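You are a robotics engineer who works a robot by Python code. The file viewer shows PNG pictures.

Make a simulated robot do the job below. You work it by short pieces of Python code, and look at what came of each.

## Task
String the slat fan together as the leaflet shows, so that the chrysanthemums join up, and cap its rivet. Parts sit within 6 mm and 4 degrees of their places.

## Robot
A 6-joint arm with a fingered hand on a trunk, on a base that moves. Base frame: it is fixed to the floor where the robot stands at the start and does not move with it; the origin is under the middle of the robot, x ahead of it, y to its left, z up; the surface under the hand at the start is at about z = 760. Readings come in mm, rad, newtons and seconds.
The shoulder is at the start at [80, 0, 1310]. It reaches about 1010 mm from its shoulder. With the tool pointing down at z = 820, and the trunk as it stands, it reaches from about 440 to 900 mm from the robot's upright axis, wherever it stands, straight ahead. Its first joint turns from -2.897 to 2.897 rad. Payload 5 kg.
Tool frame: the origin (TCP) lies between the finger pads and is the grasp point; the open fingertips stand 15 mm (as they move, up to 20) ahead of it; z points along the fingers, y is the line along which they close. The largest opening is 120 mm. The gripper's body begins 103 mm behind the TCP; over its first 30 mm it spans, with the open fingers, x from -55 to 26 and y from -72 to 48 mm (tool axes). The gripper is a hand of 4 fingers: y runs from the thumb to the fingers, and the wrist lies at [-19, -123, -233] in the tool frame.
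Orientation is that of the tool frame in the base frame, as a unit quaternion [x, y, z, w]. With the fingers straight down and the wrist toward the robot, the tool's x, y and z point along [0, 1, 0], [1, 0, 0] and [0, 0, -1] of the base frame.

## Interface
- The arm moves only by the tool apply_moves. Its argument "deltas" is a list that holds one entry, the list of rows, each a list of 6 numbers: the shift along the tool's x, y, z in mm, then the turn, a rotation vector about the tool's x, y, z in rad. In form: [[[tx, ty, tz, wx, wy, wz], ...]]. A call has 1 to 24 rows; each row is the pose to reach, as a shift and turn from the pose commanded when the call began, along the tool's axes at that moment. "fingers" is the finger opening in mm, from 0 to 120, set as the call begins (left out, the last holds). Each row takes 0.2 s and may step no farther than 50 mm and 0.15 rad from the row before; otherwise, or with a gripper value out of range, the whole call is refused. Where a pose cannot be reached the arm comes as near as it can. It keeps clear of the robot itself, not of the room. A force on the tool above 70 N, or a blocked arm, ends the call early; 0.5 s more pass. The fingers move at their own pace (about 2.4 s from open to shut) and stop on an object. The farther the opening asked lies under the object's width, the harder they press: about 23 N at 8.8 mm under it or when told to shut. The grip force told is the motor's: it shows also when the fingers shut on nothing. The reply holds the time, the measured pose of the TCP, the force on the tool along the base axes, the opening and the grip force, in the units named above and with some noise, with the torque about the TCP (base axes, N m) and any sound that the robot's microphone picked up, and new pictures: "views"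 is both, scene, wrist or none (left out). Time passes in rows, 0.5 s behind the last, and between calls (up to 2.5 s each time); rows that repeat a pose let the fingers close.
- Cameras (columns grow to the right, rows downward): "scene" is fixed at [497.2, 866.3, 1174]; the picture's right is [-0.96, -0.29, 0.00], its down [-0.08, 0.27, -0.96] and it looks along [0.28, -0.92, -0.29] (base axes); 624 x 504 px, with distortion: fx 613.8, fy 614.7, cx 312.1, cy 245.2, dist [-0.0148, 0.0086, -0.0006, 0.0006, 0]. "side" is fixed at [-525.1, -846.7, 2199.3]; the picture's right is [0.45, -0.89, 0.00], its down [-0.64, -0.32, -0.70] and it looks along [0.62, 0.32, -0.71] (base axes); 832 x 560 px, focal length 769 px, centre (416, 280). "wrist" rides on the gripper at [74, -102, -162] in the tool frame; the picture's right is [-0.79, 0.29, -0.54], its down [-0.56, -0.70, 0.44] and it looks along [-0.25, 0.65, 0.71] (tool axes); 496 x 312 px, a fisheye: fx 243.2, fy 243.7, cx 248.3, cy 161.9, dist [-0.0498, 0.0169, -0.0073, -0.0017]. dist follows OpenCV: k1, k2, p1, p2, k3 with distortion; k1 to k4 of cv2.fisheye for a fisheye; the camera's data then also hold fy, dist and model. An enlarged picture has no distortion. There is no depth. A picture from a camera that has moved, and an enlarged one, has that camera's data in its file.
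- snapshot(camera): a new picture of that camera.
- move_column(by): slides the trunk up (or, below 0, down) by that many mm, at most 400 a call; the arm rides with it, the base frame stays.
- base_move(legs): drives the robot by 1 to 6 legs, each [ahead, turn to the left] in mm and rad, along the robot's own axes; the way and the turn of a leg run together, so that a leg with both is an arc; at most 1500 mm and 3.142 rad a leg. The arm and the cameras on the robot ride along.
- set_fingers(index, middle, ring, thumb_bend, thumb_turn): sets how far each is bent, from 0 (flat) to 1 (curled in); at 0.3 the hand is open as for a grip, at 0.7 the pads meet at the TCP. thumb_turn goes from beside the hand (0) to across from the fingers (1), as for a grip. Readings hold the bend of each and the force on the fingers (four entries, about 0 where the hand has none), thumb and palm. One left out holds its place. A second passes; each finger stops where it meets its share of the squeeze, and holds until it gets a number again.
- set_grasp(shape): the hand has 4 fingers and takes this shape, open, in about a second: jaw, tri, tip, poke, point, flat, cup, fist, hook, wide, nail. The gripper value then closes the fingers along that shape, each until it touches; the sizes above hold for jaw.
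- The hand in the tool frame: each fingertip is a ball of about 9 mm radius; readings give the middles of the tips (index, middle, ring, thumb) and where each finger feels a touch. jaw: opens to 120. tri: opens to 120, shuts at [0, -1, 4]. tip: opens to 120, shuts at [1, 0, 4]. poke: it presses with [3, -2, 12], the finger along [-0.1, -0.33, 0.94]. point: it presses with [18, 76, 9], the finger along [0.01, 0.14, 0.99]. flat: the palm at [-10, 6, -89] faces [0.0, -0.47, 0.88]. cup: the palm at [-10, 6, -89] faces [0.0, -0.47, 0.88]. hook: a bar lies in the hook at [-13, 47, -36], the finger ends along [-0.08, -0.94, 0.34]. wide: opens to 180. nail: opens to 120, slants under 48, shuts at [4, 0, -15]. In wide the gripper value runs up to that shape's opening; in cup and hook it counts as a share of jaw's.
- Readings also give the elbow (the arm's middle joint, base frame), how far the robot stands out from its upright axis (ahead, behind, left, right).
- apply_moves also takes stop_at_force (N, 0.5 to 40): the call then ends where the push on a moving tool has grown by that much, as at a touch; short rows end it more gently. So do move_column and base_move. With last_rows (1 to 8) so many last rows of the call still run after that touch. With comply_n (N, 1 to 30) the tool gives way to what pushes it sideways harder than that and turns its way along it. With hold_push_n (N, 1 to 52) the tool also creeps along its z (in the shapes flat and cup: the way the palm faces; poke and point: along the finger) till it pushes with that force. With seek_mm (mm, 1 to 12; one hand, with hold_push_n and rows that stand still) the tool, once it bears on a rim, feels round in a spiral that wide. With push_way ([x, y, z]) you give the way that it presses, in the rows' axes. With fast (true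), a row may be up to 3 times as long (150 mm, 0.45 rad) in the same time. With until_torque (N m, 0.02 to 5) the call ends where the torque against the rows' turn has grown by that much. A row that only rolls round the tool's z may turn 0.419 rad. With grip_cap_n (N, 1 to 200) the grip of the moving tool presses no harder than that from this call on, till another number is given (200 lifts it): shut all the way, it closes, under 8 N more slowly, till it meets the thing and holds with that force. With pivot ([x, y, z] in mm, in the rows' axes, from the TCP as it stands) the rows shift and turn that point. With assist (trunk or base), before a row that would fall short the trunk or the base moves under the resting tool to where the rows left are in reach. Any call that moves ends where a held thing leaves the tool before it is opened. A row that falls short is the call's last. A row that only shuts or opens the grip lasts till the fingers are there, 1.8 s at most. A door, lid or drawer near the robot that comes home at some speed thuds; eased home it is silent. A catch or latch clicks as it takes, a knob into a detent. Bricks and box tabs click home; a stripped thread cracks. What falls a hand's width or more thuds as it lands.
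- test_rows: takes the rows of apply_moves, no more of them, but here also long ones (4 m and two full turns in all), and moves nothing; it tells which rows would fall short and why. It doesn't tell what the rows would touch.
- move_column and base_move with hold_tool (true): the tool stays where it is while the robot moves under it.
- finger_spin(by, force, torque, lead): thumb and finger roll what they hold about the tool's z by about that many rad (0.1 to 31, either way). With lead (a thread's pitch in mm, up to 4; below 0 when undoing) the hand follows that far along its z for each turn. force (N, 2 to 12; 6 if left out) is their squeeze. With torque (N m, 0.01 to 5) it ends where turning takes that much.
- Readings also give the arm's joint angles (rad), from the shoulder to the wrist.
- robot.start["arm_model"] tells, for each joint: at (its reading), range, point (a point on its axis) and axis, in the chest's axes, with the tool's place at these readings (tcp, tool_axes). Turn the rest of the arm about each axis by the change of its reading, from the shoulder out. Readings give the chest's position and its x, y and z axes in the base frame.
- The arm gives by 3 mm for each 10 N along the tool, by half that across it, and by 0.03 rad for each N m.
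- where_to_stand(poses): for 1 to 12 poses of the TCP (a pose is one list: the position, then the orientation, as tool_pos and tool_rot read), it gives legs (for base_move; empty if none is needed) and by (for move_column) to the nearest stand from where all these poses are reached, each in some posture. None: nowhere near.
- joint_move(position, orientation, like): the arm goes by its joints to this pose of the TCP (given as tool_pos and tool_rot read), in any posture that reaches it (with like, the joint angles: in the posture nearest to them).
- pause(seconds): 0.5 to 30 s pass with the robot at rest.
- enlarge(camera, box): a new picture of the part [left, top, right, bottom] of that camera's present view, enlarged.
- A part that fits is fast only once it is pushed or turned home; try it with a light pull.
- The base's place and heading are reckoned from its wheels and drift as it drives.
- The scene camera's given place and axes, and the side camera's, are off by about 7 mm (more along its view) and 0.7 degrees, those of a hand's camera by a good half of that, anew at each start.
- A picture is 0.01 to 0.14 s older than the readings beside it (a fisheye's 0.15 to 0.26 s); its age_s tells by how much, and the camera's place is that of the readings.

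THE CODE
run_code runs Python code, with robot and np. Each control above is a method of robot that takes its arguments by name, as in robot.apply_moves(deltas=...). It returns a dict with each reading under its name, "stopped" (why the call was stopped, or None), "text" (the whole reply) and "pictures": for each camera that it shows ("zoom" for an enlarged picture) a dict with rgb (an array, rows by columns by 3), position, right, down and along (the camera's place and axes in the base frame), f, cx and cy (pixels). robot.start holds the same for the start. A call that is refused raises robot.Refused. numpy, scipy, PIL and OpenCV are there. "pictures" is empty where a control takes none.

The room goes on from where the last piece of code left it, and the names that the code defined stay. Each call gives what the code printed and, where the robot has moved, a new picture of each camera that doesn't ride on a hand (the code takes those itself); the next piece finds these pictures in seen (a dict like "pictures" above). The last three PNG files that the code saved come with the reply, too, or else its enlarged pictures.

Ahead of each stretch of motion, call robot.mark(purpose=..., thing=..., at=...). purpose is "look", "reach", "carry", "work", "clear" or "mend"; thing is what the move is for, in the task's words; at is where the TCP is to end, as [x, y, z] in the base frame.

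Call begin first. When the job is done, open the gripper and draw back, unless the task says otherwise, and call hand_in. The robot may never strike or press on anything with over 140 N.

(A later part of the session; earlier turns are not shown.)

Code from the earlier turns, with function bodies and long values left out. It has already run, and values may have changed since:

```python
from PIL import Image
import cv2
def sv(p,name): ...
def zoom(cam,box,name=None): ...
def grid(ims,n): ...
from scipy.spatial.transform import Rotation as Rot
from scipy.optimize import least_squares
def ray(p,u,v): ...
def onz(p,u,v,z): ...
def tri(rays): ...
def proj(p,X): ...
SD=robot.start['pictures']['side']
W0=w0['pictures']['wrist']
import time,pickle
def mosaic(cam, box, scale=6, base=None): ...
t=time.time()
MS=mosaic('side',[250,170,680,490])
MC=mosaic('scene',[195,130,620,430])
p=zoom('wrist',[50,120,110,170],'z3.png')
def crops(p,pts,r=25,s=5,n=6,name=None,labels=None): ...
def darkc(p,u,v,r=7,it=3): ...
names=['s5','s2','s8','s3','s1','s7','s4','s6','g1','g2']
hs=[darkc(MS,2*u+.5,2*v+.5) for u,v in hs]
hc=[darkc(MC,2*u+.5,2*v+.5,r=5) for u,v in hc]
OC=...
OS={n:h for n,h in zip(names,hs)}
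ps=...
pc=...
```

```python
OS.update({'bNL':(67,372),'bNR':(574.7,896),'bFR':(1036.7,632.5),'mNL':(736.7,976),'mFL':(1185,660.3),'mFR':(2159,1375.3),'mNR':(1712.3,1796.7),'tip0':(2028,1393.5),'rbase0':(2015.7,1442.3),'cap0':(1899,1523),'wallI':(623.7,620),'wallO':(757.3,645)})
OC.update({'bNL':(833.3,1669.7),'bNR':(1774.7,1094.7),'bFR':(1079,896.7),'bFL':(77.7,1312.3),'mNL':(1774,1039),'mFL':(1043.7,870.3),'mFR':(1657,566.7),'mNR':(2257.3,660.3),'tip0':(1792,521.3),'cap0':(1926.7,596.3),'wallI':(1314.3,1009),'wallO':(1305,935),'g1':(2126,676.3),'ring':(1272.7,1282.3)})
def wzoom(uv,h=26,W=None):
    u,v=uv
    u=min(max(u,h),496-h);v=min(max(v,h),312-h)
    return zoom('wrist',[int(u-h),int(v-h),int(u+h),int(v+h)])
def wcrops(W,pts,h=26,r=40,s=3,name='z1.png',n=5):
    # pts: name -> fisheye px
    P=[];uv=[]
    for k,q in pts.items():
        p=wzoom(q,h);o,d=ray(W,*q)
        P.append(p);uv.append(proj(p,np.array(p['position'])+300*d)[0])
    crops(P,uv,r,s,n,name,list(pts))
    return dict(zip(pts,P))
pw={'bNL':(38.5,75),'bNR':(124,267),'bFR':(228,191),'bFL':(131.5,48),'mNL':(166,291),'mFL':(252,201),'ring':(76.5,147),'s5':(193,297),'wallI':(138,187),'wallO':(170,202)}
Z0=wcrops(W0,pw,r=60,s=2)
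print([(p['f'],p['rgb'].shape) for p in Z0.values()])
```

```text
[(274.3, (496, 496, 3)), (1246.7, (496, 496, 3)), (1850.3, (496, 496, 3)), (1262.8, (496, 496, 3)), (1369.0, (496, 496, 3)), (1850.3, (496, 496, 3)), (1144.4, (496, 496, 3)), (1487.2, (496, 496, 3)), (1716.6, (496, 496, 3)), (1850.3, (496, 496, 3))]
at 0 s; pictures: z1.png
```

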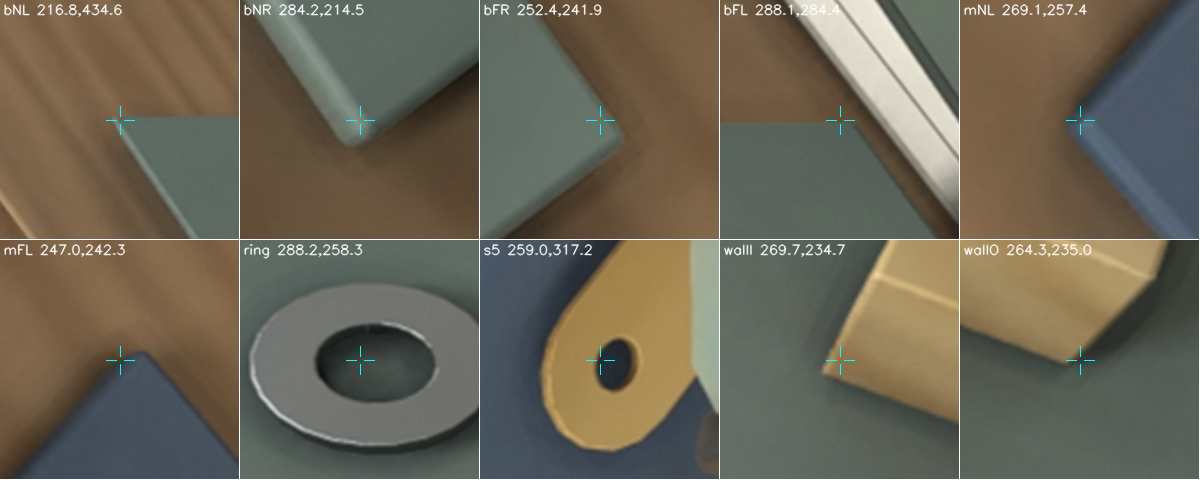

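```python
def nrm(p,u,v): return np.array([(u-p['cx'])/p['f'],(v-p['cy'])/p['f']])
def camR(p):
    R=np.array([p['right'],p['down'],p['along']],float).T
    U,_,Vt=np.linalg.svd(R);return U@Vt
VIEWS={'scene':dict(t=np.array(MC['position']),R=camR(MC),cam='scene'),'side':dict(t=np.array(MS['position']),R=camR(MS),cam='side'),
       'w0':dict(t=np.array(W0['position']),R=camR(W0),cam='wrist')}
OBS=[] # view, name, xy, sigma(normalised)
def addobs(view,name,p,u,v,s=1.0):
    global OBS
    OBS=[o for o in OBS if not(o[0]==view and o[1]==name)]
    OBS.append((view,name,nrm(p,u,v),s/p['f']))
hole=set(names)|{'ring','tip0'}
for k,q in OS.items(): addobs('side',k,MS,*q,s=0.7 if k in hole else 2)
for k,q in OC.items(): addobs('scene',k,MC,*q,s=0.7 if k in hole else 2)
for k,q in {'bNL':(213.3,432.6),'bNR':(282.2,221),'bFR':(262.9,250.9),'bFL':(293.6,285.9),'mNL':(266.6,258.4),'mFL':(258.5,238.3),'ring':(296.2,259.8),'s5':(267,319.2),'wallI':(288.2,192.2),'wallO':(300.8,195)}.items():
    addobs('w0',k,Z0[k],*q,s=0.7 if k in hole else 2.5)
def toolRT(r): return Rot.from_quat(r['tool_rot']).as_matrix(),np.array(r['tool_pos'],float)
R0,t0=toolRT(robot.start)
KNOWN={}
ft=np.array(robot.start['fingertips'])
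for k,i in [('idx',0),('mid',1),('rng',2),('thb',3)]: KNOWN[k+'0']=(t0+R0@ft[i],1.5)
addobs('side','thb0',MS,645,575,5);addobs('side','rng0',MS,904,371.7,3);addobs('side','mid0',MS,855.3,365,3)
addobs('scene','thb0',MC,1851.7,320,3);addobs('scene','idx0',MC,1347.3,304,3)
PLANES=[['bNL','bNR','bFR','bFL'],['mNL','mNR','mFR','mFL'],['s1','s2','s3','s4','s5','s6','s7','s8'],['g1','g2'],['wallI','wallO']]
VERT=[('tip0','rbase0')]
SOL={}
def campose(v,cd,vd):
    V=VIEWS[v];d=cd[V['cam']]
    R=V['R']@Rot.from_rotvec(d[3:6]).as_matrix();t=V['t']+V['R']@d[:3]
    if v in vd:
        e=vd[v];R=Rot.from_rotvec(e[3:]).as_matrix()@R;t=t+e[:3]
    return R,t
def BA(verbose=True,vs=(0.3,0.0008)):
    global SOL,CD,VD
    pts=sorted({o[1] for o in OBS});wv=[v for v in VIEWS if VIEWS[v]['cam']=='wrist']
    X0=[]
    for n in pts:
        if n in SOL: X0.append(SOL[n]);continue
        if n in KNOWN: X0.append(KNOWN[n][0]);continue
        rs=[]
        for o in OBS:
            if o[1]==n:
                V=VIEWS[o[0]];d=V['R']@np.r_[o[2],1];rs.append((V['t'],d/np.linalg.norm(d)))
        X0.append(tri(rs)[0] if len(rs)>1 else rs[0][0]+rs[0][1]*(775-rs[0][0][2])/rs[0][1][2])
    X0=np.array(X0);ix={n:i for i,n in enumerate(pts)}
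    sc=np.array([1,1,1,.001,.001,.001])
    def un(x):
        cd={c:x[6*i:6*i+6]*sc for i,c in enumerate(['scene','side','wrist'])}
        vd={v:x[18+6*i:24+6*i]*sc for i,v in enumerate(wv)}
        return cd,vd,x[18+6*len(wv):].reshape(-1,3)
    def res(x,det=False):
        cd,vd,X=un(x);r=[]
        P={v:campose(v,cd,vd) for v in VIEWS}
        for v,n,xy,s in OBS:
            R,t=P[v];c=(X[ix[n]]-t)@R;r.append((c[:2]/c[2]-xy)/s)
        if det: return r
        for c in['scene','side']: r.append(cd[c]/np.array([5,5,8,.008,.008,.008]))
        r.append(cd['wrist']/np.array([3,3,4,.005,.005,.005]))
        for v in wv: r.append(vd[v]/np.array([vs[0]]*3+[vs[1]]*3))
        for n,(k,s) in KNOWN.items():
            if n in ix: r.append((X[ix[n]]-k)/s)
        for pl in PLANES:
            z=np.array([X[ix[n],2] for n in pl if n in ix])
            if len(z)>1: r.append((z-z.mean())/0.15)
        for a,b in VERT:
            if a in ix and b in ix: r.append((X[ix[a],:2]-X[ix[b],:2])/0.1)
        r.append((X[:,2]-X0[:,2])/300)
        return np.concatenate(r)
    x=np.r_[np.zeros(18+6*len(wv)),X0.ravel()]
    s=least_squares(res,x,loss='soft_l1',f_scale=2)
    CD,VD,X=un(s.x);SOL=dict(zip(pts,X))
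    cov=np.linalg.inv(s.jac.T@s.jac);sd=np.sqrt(np.diag(cov))[18+6*len(wv):].reshape(-1,3)
    if verbose:
        print('cost',s.cost)
        for c in CD: print(c,CD[c][:3],np.degrees(CD[c][3:]))
        for v in VD: print(v,VD[v][:3],VD[v][3:]*1000)
        for n in pts: print(n,SOL[n],sd[ix[n]])
        for o,r in zip(OBS,res(s.x,True)):
            if np.abs(r).max()>2: print('res',o[0],o[1],r)
BA()
```

```text
cost 11.592403034977057
scene [-4.98 -3.67 -5.  ] [ 0.2  -0.55 -0.17]
side [ 0.53 -1.3   1.18] [-0.35 -0.19  0.2 ]
wrist [4.58 0.19 6.35] [-0.1   0.31 -0.24]
w0 [ 0.03 -0.04 -0.  ] [-0.16 -0.01 -0.01]
bFL [890.03 137.65 781.9 ] [1.97 2.18 1.47]
bFR [ 719.57 -230.55  781.91] [1.4  1.44 1.47]
bNL [671.5  238.83 781.88] [1.58 2.22 1.48]
bNR [ 500.71 -128.18  781.88] [1.11 1.38 1.47]
cap0 [ 456.89 -709.78  780.96] [2.18 2.45 1.68]
g1 [ 384.53 -602.89  782.3 ] [1.86 2.04 1.47]
g2 [ 373.12 -634.52  782.3 ] [1.94 2.14 1.47]
idx0 [ 635.6  -170.94  989.74] [1.12 1.49 1.1 ]
mFL [ 743.6  -289.72  769.56] [1.53 1.52 1.51]
mFR [ 570.22 -774.06  769.56] [2.38 2.66 1.51]
mNL [ 502.03 -202.7   769.57] [1.14 1.36 1.51]
mNR [ 328.51 -687.73  769.58] [2.18 2.43 1.51]
mid0 [ 637.21 -192.37  988.84] [1.28 1.21 1.3 ]
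rbase0 [ 514.46 -735.58  772.94] [2.15 2.42 1.98]
ring [614.4   41.51 785.44] [1.17 1.64 1.43]
rng0 [ 637.65 -213.89  993.42] [1.28 1.23 1.29]
s1 [ 447.11 -427.19  780.62] [1.42 1.55 1.43]
s2 [ 692.17 -361.51  780.66] [1.45 1.47 1.43]
s3 [ 659.75 -452.19  780.64] [1.57 1.63 1.43]
s4 [ 414.61 -518.    780.61] [1.63 1.78 1.43]
s5 [ 512.   -245.57  780.63] [1.11 1.28 1.42]
s6 [ 594.88 -633.85  780.6 ] [1.92 2.1  1.43]
s7 [ 627.38 -543.01  780.61] [1.73 1.84 1.43]
s8 [ 479.53 -336.34  780.62] [1.24 1.37 1.42]
thb0 [ 498.56 -178.47  991.53] [1.07 1.27 1.08]
tip0 [ 514.46 -735.58  803.69] [2.15 2.42 1.44]
wallI [623.68 -83.56 809.7 ] [1.13 1.39 1.4 ]
wallO [ 634.91 -141.58  809.72] [1.15 1.34 1.4 ]
at 0 s; pictures: none, as the robot has not moved
```

```python
def fixp(p,view):
    R,t=campose(view,CD,VD);q=dict(p);q.update(position=t,right=R[:,0],down=R[:,1],along=R[:,2]);return q
def ortho(p,origin,ang,ur,vr,z,s=4):
    # picture: up = direction ang (u), right = -90deg of it (v)
    e1=np.array([np.cos(ang),np.sin(ang),0]);e2=np.array([np.sin(ang),-np.cos(ang),0])
    U,V=np.meshgrid(ur[1]-np.arange(int((ur[1]-ur[0])*s))/s,vr[0]+np.arange(int((vr[1]-vr[0])*s))/s,indexing='ij')
    X=np.array([origin[0],origin[1],z])+U[...,None]*e1+V[...,None]*e2
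    q=proj(p,X.reshape(-1,3)).reshape(U.shape+(2,)).astype(np.float32)
    return cv2.remap(p['rgb'],q[...,0],q[...,1],cv2.INTER_CUBIC)
def ticks(im,ur,vr,s,step=10):
    im=np.ascontiguousarray(im.copy())
    for u in np.arange(np.ceil(ur[0]/step)*step,ur[1],step):
        y=int(round((ur[1]-u)*s));cv2.line(im,(0,y),(8,y),(255,255,255),1);cv2.putText(im,'%d'%u,(10,y+4),0,0.35,(255,255,255),1)
    for v in np.arange(np.ceil(vr[0]/step)*step,vr[1],step):
        x=int(round((v-vr[0])*s));cv2.line(im,(x,0),(x,8),(255,255,255),1);cv2.putText(im,'%d'%v,(x-8,20),0,0.35,(255,255,255),1)
    return im
d=SOL['mFL']-SOL['mNL']+SOL['mFR']-SOL['mNR'];aM=np.arctan2(d[1],d[0])
d=SOL['bNL']-SOL['bNR']+SOL['bFL']-SOL['bFR'];aB=np.arctan2(d[1],d[0])-np.pi/2
print(np.degrees([aM,aB]))
d=SOL['s5']-SOL['s4'];print(np.degrees(np.arctan2(d[1],d[0]))-90)
im=ortho(fixp(MS,'side'),SOL['s5'],aM,(-30,230),(-40,490),780.6,3)
Image.fromarray(ticks(im,(-30,230),(-40,490),3,20)).save('z1.png')
pj=zoom('wrist',[75,55,200,215]);print(pj['f'])
im=ortho(fixp(pj,'w0'),SOL['ring'],aB,(-30,200),(-190,190),795,3)
Image.fromarray(ticks(im,(-30,200),(-190,190),3,20)).save('z2.png')
Image.fromarray(MC['rgb'][880:1420,480:1380]).resize((1800,1080),Image.LANCZOS).save('z3.png')
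```

```text
[-19.73 -24.9 ]
-19.670693223579264
554.9
at 0 s; pictures: z1.png, z2.png, z3.png
```

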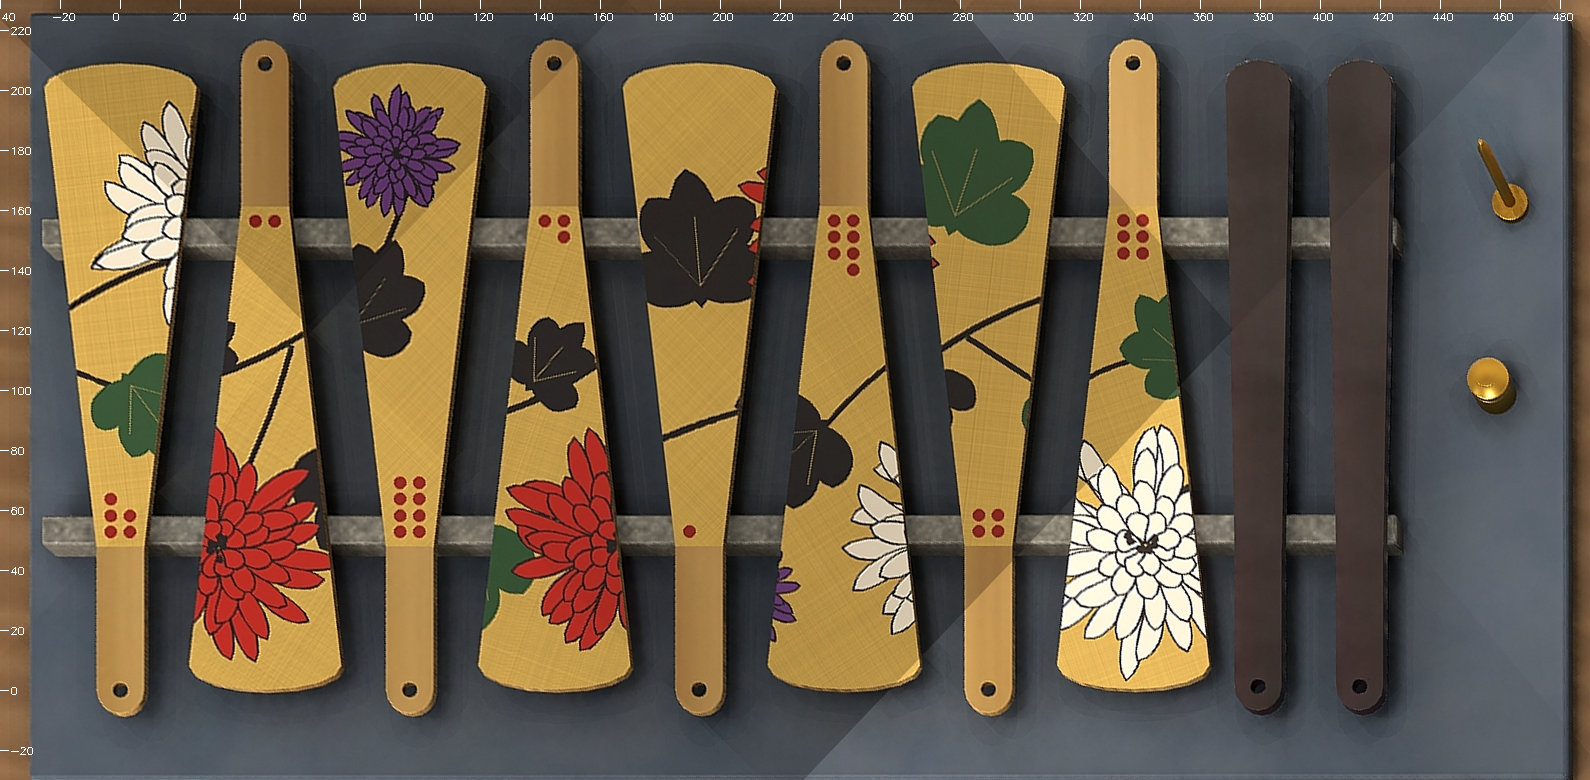

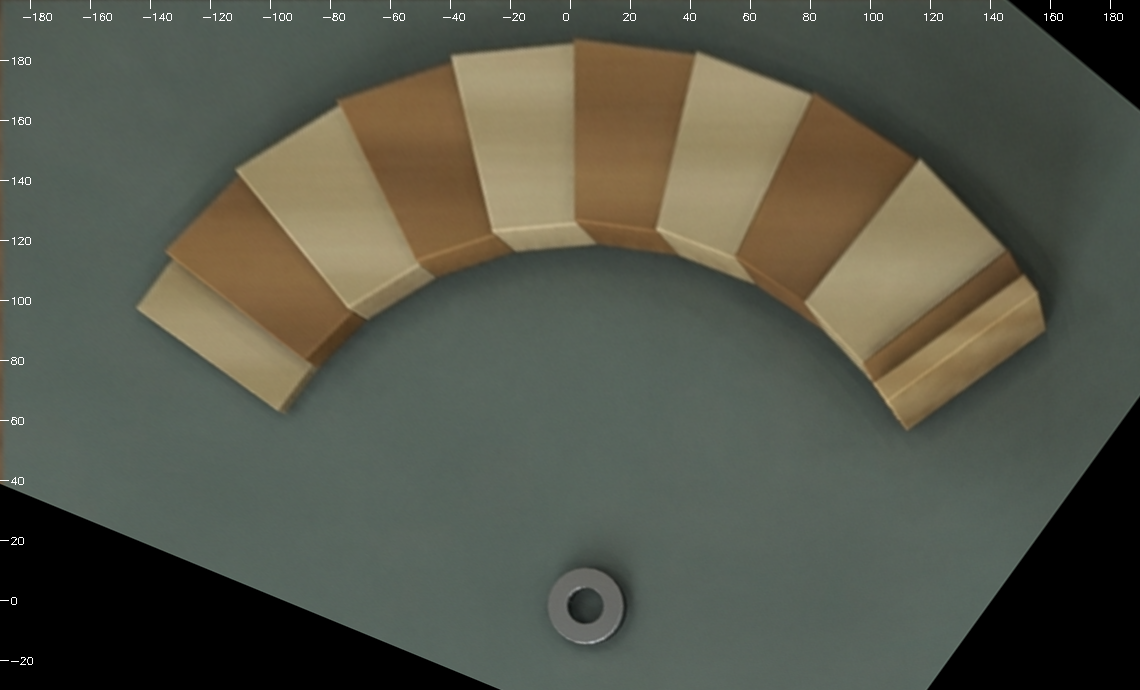

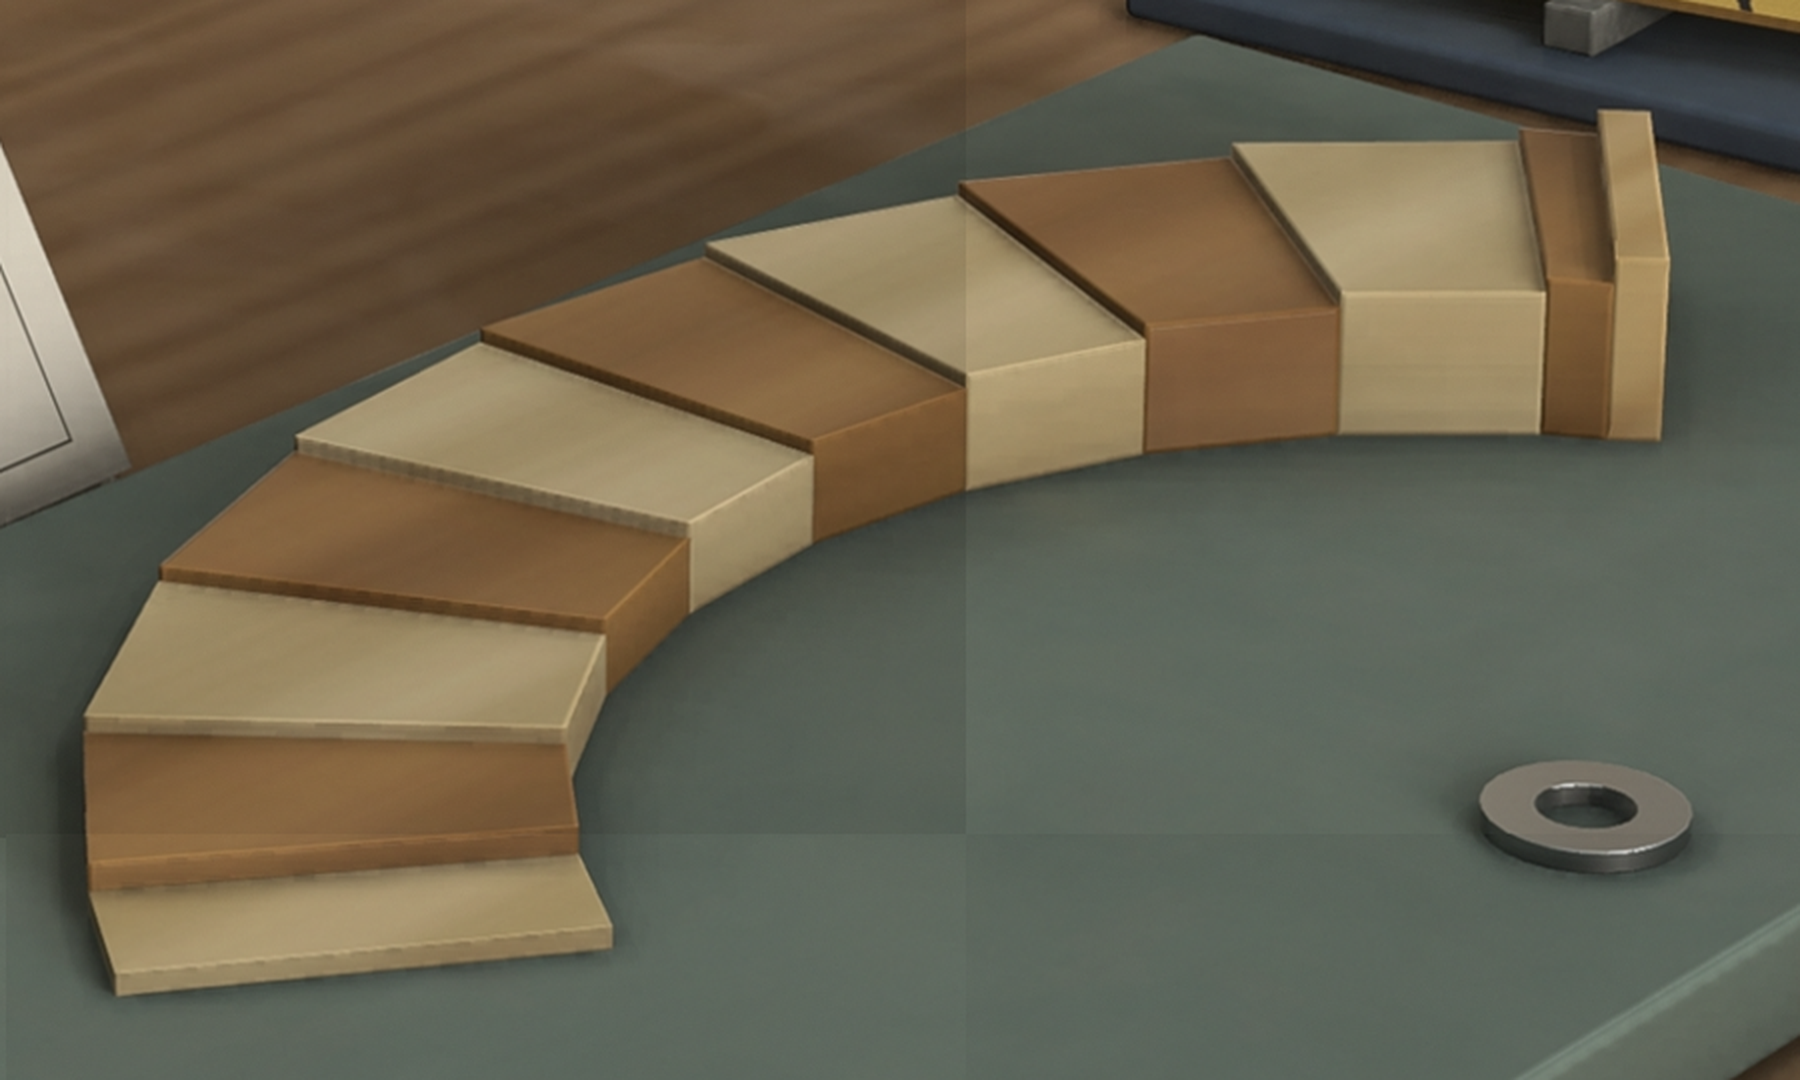

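```python
PC=fixp(MC,'scene');PS=fixp(MS,'side')
def c2(u,v): return (480+(u+.5)/2-.5,880+(v+.5)/2-.5)
zb=SOL['bNL'][2]+0.5
def polar(X,c=None,a=None):
    c=SOL['ring'] if c is None else c
    d=X-c;ang=np.degrees(np.arctan2(d[1],d[0])-aB)
    return np.array([np.hypot(d[0],d[1]),ang,X[2]])
def vert(p,bot,top,z0):
    B=onz(p,*bot,z0);o,d=ray(p,*top)
    k=((B-o)[:2]@d[:2])/(d[:2]@d[:2]);return np.r_[B[:2],(o+k*d)[2]]
for n,b,t in [('0i',(612,947),(612,925)),('0o',(117,995),(117,975)),('4',(690,612),(690,522)),('5',(814,543),(814,440)),('6',(967,490),(967,374)),('7',(1144,452),(1147,324)),('8',(1338,433),(1341,292)),('9',(1541,434),(1549,279)),('w',(1610,438),(1616,259)),('w2',(1661,440),(1669,258)),('ring',(1586,872),(1586,851))]:
    X=vert(PC,c2(*b),c2(*t),zb);print(n,polar(X),X[2]-zb)
STEP=[((612,925),(117,975)),((578,828),(89,862)),((566,727),(85,715)),((606,617),(161,567)),((690,522),(297,435)),((814,440),(482,331)),((967,374),(707,242)),((1147,324),(960,182)),((1341,292),(1233,143)),((1549,279),(1520,130)),((1616,259),(1598,110))]
for i,(a,b) in enumerate(STEP):
    z=zb+([3]+[6.8+2.1*k for k in range(9)]+[27.4])[i]
    A=onz(PC,*c2(*a),z);B=onz(PC,*c2(*b),z);d=B-A
    print(i,polar(A),polar(B),np.degrees(np.arctan2(d[1],d[0])-aB).round(2))
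im=ortho(PS,SOL['s1'],aM,(-15,215),(-35,35),780.6,6)
im2=ortho(PS,SOL['g1'],aM,(-15,215),(-25,105),782.3,6)
Image.fromarray(np.hstack([ticks(im,(-15,215),(-35,35),6),ticks(im2,(-15,215),(-25,105),6)])).save('z1.png')
```

```text
0i [124.34  57.31 785.25] 2.866577866368857
0o [183.74  56.34 784.96] 2.5753989045151684
4 [125.62  11.39 795.14] 12.756554055478318
5 [125.53  -1.62 797.26] 14.873001044541752
6 [125.54 -14.53 799.38] 16.991954202851957
7 [126.06 -27.59 801.34] 18.956878104464295
8 [126.15 -40.53 803.36] 20.97711390850941
9 [125.42 -53.39 805.45] 23.065256597313237
w [125.28 -57.72 808.93] 26.546331260489524
w2 [125.99 -60.9  809.37] 26.985058715689092
ring [ 12.31 124.52 785.16] 2.778290121467535
0 [124.44  57.43 785.38] [183.87  56.6  785.38] 54.86
1 [124.67  48.84 789.18] [183.92  49.63 789.18] 51.28
2 [125.33  37.77 791.28] [185.08  38.15 791.28] 38.94
3 [125.39  24.52 793.38] [184.71  25.3  793.38] 26.93
4 [125.34  11.73 795.48] [184.91  12.09 795.48] 12.83
5 [125.18  -1.28 797.58] [183.95  -0.58 797.58] 0.9
6 [125.15 -14.19 799.68] [184.9  -13.97 799.68] -13.5
7 [125.1  -27.33 801.78] [184.31 -26.87 801.78] -25.91
8 [124.93 -40.24 803.88] [184.46 -39.88 803.88] -39.13
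9 [124.04 -53.41 805.98] [183.27 -52.9  805.98] -51.83
10 [123.06 -57.57 809.78] [182.68 -56.37 809.78] -53.89
at 0 s; pictures: z1.png
```

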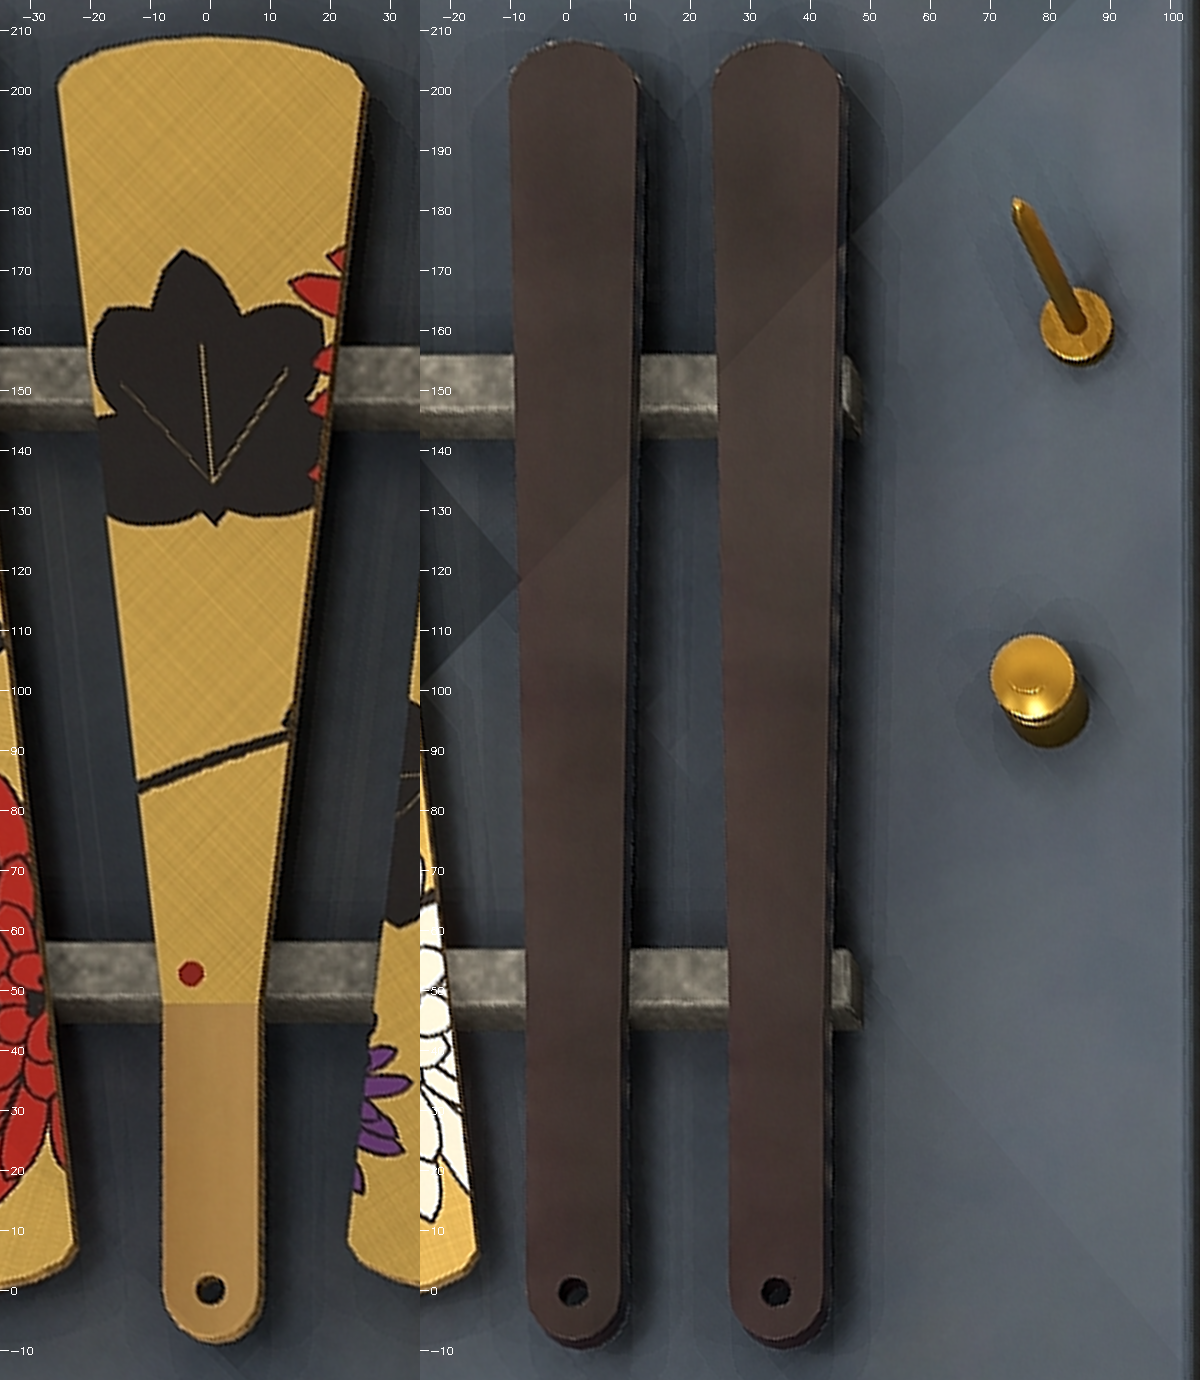

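```python
AM=robot.start['arm_model']
JA=np.array(AM['at']);JR=np.array(AM['range']);JP=np.array(AM['point']);JX=np.array(AM['axis'])
T0R=np.array(AM['tool_axes']).T;T0P=np.array(AM['tcp'])
ACT=[0,1,3,4,5,6]
def rod(a,t):
    a=a/np.linalg.norm(a);K=np.array([[0,-a[2],a[1]],[a[2],0,-a[0]],[-a[1],a[0],0]]);return np.eye(3)+np.sin(t)*K+(1-np.cos(t))*K@K
def fk(q,full=False):
    R=np.eye(3);t=np.zeros(3);ax=[];pt=[]
    for i in ACT:
        ax.append(R@JX[i]);pt.append(R@JP[i]+t)
        Ri=rod(JX[i],q[i]-JA[i]);t=R@(JP[i]-Ri@JP[i])+t;R=R@Ri
    if full: return R@T0R,R@T0P+t,np.array(ax),np.array(pt)
    return R@T0R,R@T0P+t
def ik(R,p,q0,chest,it=60):
    q=np.array(q0,float);p=np.array(p)-chest
    for _ in range(it):
        Rc,pc,ax,pt=fk(q,True)
        e=np.r_[(p-pc)/300,Rot.from_matrix(R@Rc.T).as_rotvec()]
        if np.abs(e).max()<1e-4: break
        J=np.vstack([np.cross(ax,pc-pt).T/300,ax.T])
        dq=np.linalg.solve(J.T@J+1e-4*np.eye(6),J.T@e);dq*=min(1,0.3/np.abs(dq).max())
        q[ACT]+=dq
    return q,np.abs(e).max()
def Rdown(psi):
    a=np.radians(psi);y=np.array([np.cos(a),np.sin(a),0]);z=np.array([0,0,-1.]);return np.c_[np.cross(y,z),y,z]
def margin(q): return np.min(np.minimum(q[ACT]-JR[ACT,0],JR[ACT,1]-q[ACT]))
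def dirv(a): a=np.radians(a);return np.array([np.cos(a),np.sin(a),0])
AMd=np.degrees(aM);ABd=np.degrees(aB)
def track(p,psi,chest,q0=JA,p0=None,psi0=0,n=14):
    q=q0.copy();p0=np.array([600,-150,chest[2]-500.]) if p0 is None else p0
    for s in np.linspace(0,1,n):
        q,e=ik(Rdown(psi0+(psi-psi0)*s),p0+(np.array(p)-p0)*s,q,chest)
    return q,e
ring=SOL['ring']
T=[('riv',SOL['tip0'],[-50,0,40]),('g1',SOL['g1']+105*dirv(AMd),[70.3,-109.7]),('s4',SOL['s4']+110*dirv(AMd),[70.3,-109.7]),('s5',SOL['s5']+110*dirv(AMd),[70.3,-109.7]),('s2',SOL['s2']-110*dirv(AMd),[70.3,-109.7]),('s6',SOL['s6']-110*dirv(AMd),[70.3,-109.7]),
('pg1',ring+105*dirv(ABd+53),[118,-62]),('ps2',ring+110*dirv(ABd+32.5),[97.6,-82.4]),('ps7',ring+110*dirv(ABd-32.5),[32.6,-147]),('pg2',ring+105*dirv(ABd-53),[12,-168]),('ring',ring,[0,45])]
for h in [1310,1230,1150]:
    print('chest',h)
    for n,p,ps_ in T:
        for psi in ps_:
            q,e=track(np.r_[p[:2],790],psi,np.array([0,0,h]))
            print('  ',n,psi,q[ACT],'err %.3f margin %.2f'%(e,margin(q)))
```

```text
chest 1310
   riv -50 [ 1.09  1.16  0.09  0.18 -0.62 -0.31] err 0.107 margin 0.06
   riv 0 [ 1.18  1.13  0.22  0.54 -1.13 -1.32] err 0.304 margin 0.19
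   riv 40 [ 1.17  1.28 -0.03  0.49 -1.46 -1.99] err 0.527 margin -0.07
   g1 70.3 [ 1.11  1.17  0.16  0.38 -1.78 -2.37] err 0.391 margin 0.13
   g1 -109.7 [ 0.88  0.85  0.7  -0.58 -1.24  1.14] err 0.000 margin 0.67
   s4 70.3 [ 1.02  1.19  0.06  0.43 -1.68 -2.32] err 0.231 margin 0.03
   s4 -109.7 [ 0.75  0.7   0.99 -0.59 -1.42  1.17] err 0.000 margin 0.58
   s5 70.3 [ 0.67  0.77  0.85  0.63 -1.8  -1.81] err 0.000 margin 0.20
   s5 -109.7 [ 0.28  0.54  1.27 -0.66 -1.8   1.48] err 0.000 margin 0.21
   s2 70.3 [ 0.74  0.8   0.79  0.61 -1.83 -1.88] err 0.000 margin 0.18
   s2 -109.7 [ 0.36  0.5   1.33 -0.66 -1.77  1.4 ] err 0.000 margin 0.24
   s6 70.3 [ 1.08  1.22  0.02  0.4  -1.7  -2.38] err 0.294 margin -0.01
   s6 -109.7 [ 0.83  0.73  0.92 -0.58 -1.35  1.13] err 0.000 margin 0.65
   pg1 118 [ 0.01  0.96  0.5   0.56 -1.76 -2.05] err 0.023 margin 0.25
   pg1 -62 [-0.33  0.55  1.26 -0.64 -1.66  1.31] err 0.000 margin 0.34
   ps2 97.6 [ 0.09  0.92  0.55  0.63 -1.63 -1.81] err 0.000 margin 0.38
   ps2 -82.4 [-0.28  0.7   0.99 -0.65 -1.75  1.62] err 0.000 margin 0.26
   ps7 32.6 [ 0.26  0.37  1.54  0.46 -1.46 -0.78] err 0.000 margin 0.55
   ps7 -147 [-0.05  0.96  0.47 -0.34 -1.99  2.56] err 0.000 margin 0.02
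   pg2 12 [ 0.24  0.22  1.77  0.27 -1.4  -0.41] err 0.000 margin 0.61
   pg2 -168 [ 0.02  0.86  0.67 -0.17 -2.16  2.86] err 0.000 margin -0.15
   ring 0 [-0.05  0.12  1.89 -0.03 -1.37  0.05] err 0.000 margin 0.63
   ring 45 [ 0.13  0.25  1.73  0.5  -1.55 -0.82] err 0.000 margin 0.46
chest 1230
   riv -50 [ 1.09  1.29  0.02  0.19 -0.68 -0.32] err 0.041 margin -0.01
   riv 0 [ 1.18  1.32 -0.    0.57 -1.11 -1.35] err 0.246 margin -0.04
   riv 40 [ 1.17  1.27  0.17  0.51 -1.62 -1.9 ] err 0.488 margin 0.14
   g1 70.3 [ 1.11  1.33  0.01  0.38 -1.8  -2.38] err 0.332 margin -0.03
   g1 -109.7 [ 0.88  0.84  0.95 -0.55 -1.44  1.01] err 0.000 margin 0.56
   s4 70.3 [ 1.02  1.29  0.05  0.45 -1.76 -2.28] err 0.177 margin 0.01
   s4 -109.7 [ 0.75  0.72  1.18 -0.59 -1.6   1.05] err 0.000 margin 0.41
   s5 70.3 [ 0.67  0.79  1.05  0.67 -1.98 -1.66] err 0.000 margin 0.03
   s5 -109.7 [ 0.28  0.59  1.43 -0.71 -1.96  1.34] err 0.000 margin 0.05
   s2 70.3 [ 0.74  0.81  1.01  0.66 -2.01 -1.74] err 0.000 margin -0.00
   s2 -109.7 [ 0.36  0.56  1.48 -0.7  -1.93  1.26] err 0.000 margin 0.08
   s6 70.3 [ 1.08  1.14  0.4   0.44 -1.96 -2.25] err 0.239 margin 0.04
   s6 -109.7 [ 0.83  0.75  1.11 -0.56 -1.54  1.01] err 0.000 margin 0.47
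   pg1 118 [ 0.01  0.98  0.66  0.6  -1.93 -1.94] err 0.000 margin 0.08
   pg1 -62 [-0.33  0.59  1.41 -0.66 -1.83  1.18] err 0.000 margin 0.18
   ps2 97.6 [ 0.09  0.89  0.85  0.65 -1.84 -1.65] err 0.000 margin 0.16
   ps2 -82.4 [-0.28  0.72  1.18 -0.69 -1.92  1.48] err 0.000 margin 0.09
   ps7 32.6 [ 0.26  0.44  1.68  0.46 -1.64 -0.68] err 0.000 margin 0.36
   ps7 -147 [-0.05  0.91  0.81 -0.4  -2.26  2.44] err 0.000 margin -0.25
   pg2 12 [ 0.24  0.3   1.91  0.26 -1.61 -0.35] err 0.000 margin 0.40
   pg2 -168 [ 0.02  0.85  0.92 -0.21 -2.4   2.8 ] err 0.000 margin -0.39
   ring 0 [-0.05  0.21  2.04 -0.03 -1.6   0.04] err 0.000 margin 0.40
   ring 45 [ 0.13  0.32  1.87  0.5  -1.74 -0.71] err 0.000 margin 0.27
chest 1150
   riv -50 [ 1.09  1.23  0.38  0.16 -0.98 -0.26] err 0.000 margin 0.35
   riv 0 [ 1.18  1.34  0.16  0.56 -1.26 -1.26] err 0.219 margin 0.13
   riv 40 [ 1.17  1.23  0.45  0.52 -1.83 -1.79] err 0.442 margin 0.18
   g1 70.3 [ 1.11  1.35  0.17  0.4  -1.95 -2.3 ] err 0.302 margin 0.06
   g1 -109.7 [ 0.88  0.89  1.08 -0.54 -1.6   0.91] err 0.000 margin 0.41
   s4 70.3 [ 1.02  1.21  0.44  0.5  -2.03 -2.13] err 0.132 margin -0.02
   s4 -109.7 [ 0.75  0.79  1.29 -0.6  -1.75  0.95] err 0.000 margin 0.26
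   s5 70.3 [ 0.67  0.85  1.18  0.73 -2.12 -1.53] err 0.000 margin -0.11
   s5 -109.7 [ 0.28  0.67  1.53 -0.77 -2.09  1.2 ] err 0.000 margin -0.09
   s2 70.3 [ 0.74  0.87  1.14  0.72 -2.15 -1.61] err 0.000 margin -0.14
   s2 -109.7 [ 0.36  0.64  1.58 -0.75 -2.07  1.13] err 0.000 margin -0.06
   s6 70.3 [ 1.08  1.39  0.06  0.43 -1.88 -2.29] err 0.203 margin 0.03
   s6 -109.7 [ 0.83  0.82  1.23 -0.57 -1.69  0.91] err 0.000 margin 0.32
   pg1 118 [ 0.01  1.01  0.85  0.66 -2.1  -1.8 ] err 0.000 margin -0.09
   pg1 -62 [-0.33  0.68  1.52 -0.7  -1.97  1.06] err 0.000 margin 0.04
   ps2 97.6 [ 0.09  0.93  1.    0.7  -1.99 -1.52] err 0.000 margin 0.02
   ps2 -82.4 [-0.28  0.79  1.29 -0.74 -2.06  1.35] err 0.000 margin -0.05
   ps7 32.6 [ 0.26  0.54  1.78  0.48 -1.82 -0.59] err 0.000 margin 0.19
   ps7 -147 [-0.05  0.95  0.96 -0.48 -2.43  2.33] err 0.000 margin -0.42
   pg2 12 [ 0.24  0.41  2.01  0.27 -1.82 -0.3 ] err 0.000 margin 0.19
   pg2 -168 [ 0.02  0.9   1.06 -0.26 -2.58  2.73] err 0.000 margin -0.57
   ring 0 [-0.05  0.34  2.14 -0.03 -1.83  0.03] err 0.000 margin 0.17
   ring 45 [ 0.13  0.44  1.97  0.53 -1.92 -0.6 ] err 0.000 margin 0.09
at 0 s; pictures: none, as the robot has not moved
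```

```python
PSD=fixp(SD,'side')
zt=763.5
for q in [(197,200),(513,513),(676,373),(300,157)]: print(onz(PSD,*q,zt))
print('base front in side view',[onz(PSD,*q,300) for q in [(205,485),(250,480),(310,510),(332,545)]])
ORDER=['g1','s1','s2','s3','s4','s5','s6','s7','s8','g2']
TH=dict(zip(ORDER,[53.1,45.5,32.5,19.5,6.5,-6.5,-19.5,-32.5,-45.5,-53.2]))
PH={n:(AMd-180 if n in('s2','s3','s6','s7') else AMd) for n in ORDER}
def wristq(p,psi,chest):
    # closed-form-ish seed: track from in front
    az=np.degrees(np.arctan2(p[1]-chest[1],p[0]-chest[0]))
    q0=np.array([-np.radians(az),0.3,0,1.7,0,-1.5,0]);p0=chest+680*dirv(az)+[0,0,-500]
    return track(p,psi,chest,q0,p0,az,n=6)
tasks=[]
for n in ['g2','s4','s5','s2','s6']:
    ph=PH[n];tasks.append((n,SOL[n]+110*dirv(ph),ph+90))
for n in ['g1','s2','g2']:
    ph=ABd+TH[n];tasks.append(('p'+n,ring+110*dirv(ph),ph+90))
resu=[]
for bx in [-100,-50,0,40]:
  for by in [-150,-250,-350]:
    for h in [1270,1330]:
        m=[]
        for n,p,psi in tasks:
            mm=9
            for z in [770,850]:
                q,e=wristq(np.r_[p[:2],z],psi,np.array([bx,by,h]))
                mm=min(mm,margin(q) if e<1e-3 else -1-e)
            m.append(mm)
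        print(bx,by,h,np.array(m),'min %.2f'%min(m))
```

```text
[717.19 497.82 763.5 ]
[ 219.26 -681.61  763.5 ]
[ 714.47 -889.12  763.5 ]
[1023.12  342.21  763.5 ]
base front in side view [array([158.02, 154.57, 300.  ]), array([225.83,  53.34, 300.  ]), array([ 224.28, -141.83,  300.  ]), array([ 167.03, -244.79,  300.  ])]
-100 -150 1270 [-1.22 -1.09  0.18 -0.01  0.24 -1.33 -1.24  0.52] min -1.33
-100 -150 1330 [-1.25 -1.15  0.3   0.1   0.36 -1.39 -1.31  0.67] min -1.39
-100 -250 1270 [-1.06  0.01  0.19 -0.11  0.08 -1.38 -1.28  0.55] min -1.38
-100 -250 1330 [-1.1   0.14  0.31  0.01  0.19 -1.42 -1.33  0.7 ] min -1.42
-100 -350 1270 [-0.07 -0.03  0.25 -0.17 -0.06 -1.4  -1.33  0.6 ] min -1.40
-100 -350 1330 [ 0.05  0.08  0.37 -0.05  0.05 -1.47 -1.36  0.75] min -1.47
-50 -150 1270 [-1.16 -1.    0.06 -0.09  0.19 -1.19 -1.1   0.44] min -1.19
-50 -150 1330 [-1.21 -1.07  0.18  0.02  0.31 -1.26 -1.15  0.6 ] min -1.26
-50 -250 1270 [-0.05 -0.1   0.1  -0.2   0.04 -1.26 -1.14  0.47] min -1.26
-50 -250 1330 [-1.04  0.02  0.21 -0.09  0.15 -1.31 -1.2   0.62] min -1.31
-50 -350 1270 [-0.17 -0.13  0.16 -0.27 -0.1  -1.33 -1.21  0.51] min -1.33
-50 -350 1330 [-0.06 -0.01  0.28 -0.16  0.01 -1.36 -1.25  0.66] min -1.36
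0 -150 1270 [-1.1  -0.11 -0.03 -0.16  0.16 -1.06  0.26  0.38] min -1.10
0 -150 1330 [-1.16  0.03  0.08 -0.04  0.28 -1.12 -1.03  0.54] min -1.16
0 -250 1270 [-0.17 -0.2   0.02 -0.27  0.01 -1.12 -1.02  0.4 ] min -1.12
0 -250 1330 [-0.04 -0.09  0.13 -0.16  0.13 -1.17 -1.08  0.56] min -1.17
0 -350 1270 [-0.26 -0.21  0.09 -0.35 -0.13 -1.21 -1.09  0.44] min -1.21
0 -350 1330 [-0.15 -0.1   0.21 -0.24 -0.01 -1.25 -1.14  0.59] min -1.25
40 -150 1270 [-1.06 -0.19 -0.1  -0.19  0.14  0.09  0.17  0.34] min -1.06
40 -150 1330 [-1.11 -0.07  0.02 -0.08  0.26 -1.03  0.29  0.51] min -1.11
40 -250 1270 [-0.25 -0.27 -0.04 -0.31 -0.01 -1.04  0.3   0.36] min -1.04
40 -250 1330 [-0.13 -0.16  0.08 -0.2   0.12 -1.09  0.43  0.53] min -1.09
40 -350 1270 [-0.33 -0.27  0.04 -0.41 -0.15 -1.11  0.3   0.38] min -1.11
40 -350 1330 [-0.22 -0.16  0.17 -0.3  -0.02 -1.16 -1.07  0.54] min -1.16
at 0 s; pictures: none, as the robot has not moved
```

```python
WT=T0R.T@(JP[5]-T0P);AX7=T0R.T@JX[6]
L1=np.linalg.norm(JP[3]-JP[1]);L2=np.linalg.norm(JP[5]-JP[3]);print(WT,AX7,L1,L2)
def quick(p,R,base,h):
    sh=np.array([base[0]+80*np.cos(base[2]),base[1]+80*np.sin(base[2]),h])
    W=p+R@WT-sh;D=np.linalg.norm(W)
    if D>L1+L2: return None
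    el=np.pi-np.arccos((L1**2+L2**2-D*D)/(2*L1*L2))
    b=np.arccos((L2**2+D*D-L1**2)/(2*L2*D))
    r=np.hypot(W[0],W[1]);e=np.arctan2(W[2],r)+b
    f=np.r_[np.cos(e)*W[:2]/r,np.sin(e)]
    return el,np.arccos(f@(R@AX7))
print(quick(t0,R0,(0,0,0),1310))
def hint(p,psi,base,zs=(765,845)):
    ok=[]
    for h in range(1060,1560,10):
        g=True
        for z in zs:
            s=quick(np.r_[p[:2],z],Rdown(psi),base,h)
            if s is None or s[0]<0.35 or s[1]>1.93 or s[0]>2.4: g=False
        if g: ok.append(h)
    return (ok[0],ok[-1]) if ok else None
UG=100
for base in [(0,0,0),(0,-120,-.4),(30,-170,-.4),(30,-230,-.4),(60,-150,0),(60,-200,0),(0,-230,-.4)]:
    print('base',base,'clear',466.6-(base[0]*.921-base[1]*.389))
    for n in ORDER:
        out=[]
        for sgn in (90,-90):
            out.append((hint(SOL[n]+UG*dirv(PH[n]),PH[n]+sgn,base),hint(ring+UG*dirv(ABd+TH[n]),ABd+TH[n]+sgn,base)))
        print('   ',n,'A',out[0],' B',out[1])
    print('    riv',[(a,hint(SOL['tip0'],a,base)) for a in(-90,-50,-20,10)])
```

```text
[ -19.51 -122.92 -232.98] [0.  0.6 0.8] 409.02903319935615 342.10669388364795
(np.float64(1.9538459342370655), np.float64(1.8811781346306677))
base (0, 0, 0) clear 466.6
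    g1 A (None, None)  B ((1060, 1320), (1180, 1450))
    s1 A (None, (1240, 1260))  B ((1140, 1440), (1210, 1430))
    s2 A ((1230, 1450), (1210, 1300))  B ((1270, 1310), (1250, 1390))
    s3 A ((1170, 1440), (1180, 1350))  B (None, (1280, 1350))
    s4 A (None, (1150, 1400))  B ((1060, 1390), (1310, 1320))
    s5 A ((1280, 1360), (1120, 1440))  B ((1270, 1460), None)
    s6 A ((1060, 1340), (1110, 1490))  B (None, None)
    s7 A ((1080, 1410), (1110, 1530))  B (None, None)
    s8 A ((1270, 1280), (1110, 1550))  B ((1210, 1460), None)
    g2 A (None, (1120, 1550))  B ((1060, 1280), None)
    riv [(-90, None), (-50, None), (-20, None), (10, None)]
base (0, -120, -0.4) clear 419.92
    g1 A (None, (1140, 1170))  B ((1140, 1470), (1180, 1350))
    s1 A ((1340, 1400), (1130, 1210))  B ((1270, 1510), (1200, 1320))
    s2 A ((1340, 1490), (1100, 1280))  B ((1300, 1450), (1230, 1270))
    s3 A ((1290, 1500), (1070, 1340))  B ((1320, 1410), None)
    s4 A ((1320, 1320), (1060, 1400))  B ((1210, 1500), None)
    s5 A ((1280, 1470), (1060, 1450))  B ((1360, 1480), None)
    s6 A ((1170, 1480), (1060, 1500))  B (None, None)
    s7 A ((1240, 1500), (1080, 1540))  B ((1320, 1350), None)
    s8 A ((1320, 1440), (1090, 1550))  B ((1320, 1510), None)
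    g2 A (None, (1110, 1550))  B ((1110, 1460), None)
    riv [(-90, (1060, 1390)), (-50, (1060, 1410)), (-20, (1060, 1360)), (10, (1060, 1220))]
base (30, -170, -0.4) clear 372.84000000000003
    g1 A (None, (1150, 1230))  B ((1200, 1530), (1210, 1340))
    s1 A ((1370, 1470), (1140, 1270))  B ((1320, 1550), (1230, 1310))
    s2 A ((1380, 1520), (1110, 1330))  B ((1320, 1510), (1260, 1270))
    s3 A ((1340, 1540), (1080, 1380))  B ((1350, 1480), None)
    s4 A ((1380, 1410), (1070, 1440))  B ((1260, 1550), None)
    s5 A ((1300, 1520), (1070, 1480))  B ((1400, 1510), None)
    s6 A ((1220, 1540), (1080, 1520))  B ((1360, 1360), None)
    s7 A ((1290, 1550), (1090, 1550))  B ((1370, 1440), None)
    s8 A ((1340, 1510), (1110, 1550))  B ((1370, 1540), None)
    g2 A (None, (1120, 1550))  B ((1180, 1520), None)
    riv [(-90, (1060, 1470)), (-50, (1060, 1480)), (-20, (1060, 1440)), (10, (1060, 1350))]
base (30, -230, -0.4) clear 349.5
    g1 A ((1390, 1410), (1060, 1170))  B ((1250, 1550), (1180, 1260))
    s1 A ((1370, 1510), (1060, 1220))  B ((1360, 1550), (1190, 1220))
    s2 A ((1410, 1520), (1060, 1300))  B ((1300, 1530), None)
    s3 A ((1380, 1550), (1060, 1360))  B ((1350, 1520), None)
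    s4 A ((1390, 1470), (1060, 1420))  B ((1300, 1550), None)
    s5 A ((1280, 1540), (1060, 1470))  B ((1420, 1500), None)
    s6 A ((1270, 1550), (1060, 1510))  B ((1390, 1430), None)
    s7 A ((1330, 1550), (1070, 1550))  B ((1380, 1490), None)
    s8 A ((1330, 1540), (1100, 1550))  B ((1400, 1540), None)
    g2 A ((1380, 1380), (1110, 1550))  B ((1230, 1550), None)
    riv [(-90, (1090, 1510)), (-50, (1060, 1530)), (-20, (1060, 1500)), (10, (1110, 1440))]
base (60, -150, 0) clear 352.99
    g1 A (None, (1250, 1340))  B ((1160, 1530), (1260, 1440))
    s1 A ((1390, 1460), (1230, 1360))  B ((1290, 1550), (1290, 1420))
    s2 A ((1370, 1550), (1200, 1400))  B ((1350, 1510), (1320, 1380))
    s3 A ((1320, 1550), (1170, 1450))  B ((1380, 1480), (1350, 1360))
    s4 A ((1380, 1380), (1150, 1490))  B ((1230, 1550), None)
    s5 A ((1340, 1530), (1130, 1530))  B ((1390, 1550), None)
    s6 A ((1190, 1530), (1130, 1550))  B (None, None)
    s7 A ((1260, 1550), (1130, 1550))  B ((1380, 1420), None)
    s8 A ((1380, 1500), (1140, 1550))  B ((1350, 1550), None)
    g2 A (None, (1150, 1550))  B ((1140, 1510), None)
    riv [(-90, (1060, 1450)), (-50, (1060, 1460)), (-20, (1060, 1400)), (10, (1060, 1290))]
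base (60, -200, 0) clear 333.54
    g1 A (None, (1210, 1320))  B ((1210, 1550), (1260, 1390))
    s1 A ((1400, 1500), (1190, 1340))  B ((1320, 1550), (1280, 1370))
    s2 A ((1400, 1550), (1160, 1390))  B ((1340, 1540), (1310, 1340))
    s3 A ((1350, 1550), (1130, 1440))  B ((1380, 1510), None)
    s4 A ((1410, 1440), (1120, 1480))  B ((1270, 1550), None)
    s5 A ((1320, 1550), (1110, 1520))  B ((1420, 1550), None)
    s6 A ((1230, 1550), (1110, 1550))  B ((1390, 1390), None)
    s7 A ((1290, 1550), (1120, 1550))  B ((1400, 1470), None)
    s8 A ((1370, 1530), (1140, 1550))  B ((1380, 1550), None)
    g2 A (None, (1150, 1550))  B ((1180, 1550), None)
    riv [(-90, (1060, 1490)), (-50, (1060, 1510)), (-20, (1060, 1460)), (10, (1090, 1380))]
base (0, -230, -0.4) clear 377.13
    g1 A ((1360, 1380), None)  B ((1240, 1540), (1110, 1190))
    s1 A ((1350, 1490), (1060, 1090))  B ((1350, 1540), (1120, 1130))
    s2 A ((1390, 1490), (1060, 1220))  B ((1280, 1500), None)
    s3 A ((1370, 1520), (1060, 1310))  B ((1320, 1490), None)
    s4 A ((1370, 1450), (1060, 1380))  B ((1300, 1550), None)
    s5 A ((1250, 1510), (1060, 1430))  B ((1400, 1470), None)
    s6 A ((1260, 1540), (1060, 1480))  B ((1360, 1410), None)
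    s7 A ((1320, 1540), (1060, 1520))  B ((1360, 1460), None)
    s8 A ((1310, 1510), (1070, 1550))  B ((1390, 1520), None)
    g2 A ((1350, 1350), (1080, 1550))  B ((1220, 1530), None)
    riv [(-90, (1070, 1490)), (-50, (1060, 1520)), (-20, (1060, 1490)), (10, (1070, 1410))]
at 0 s; pictures: none, as the robot has not moved
```

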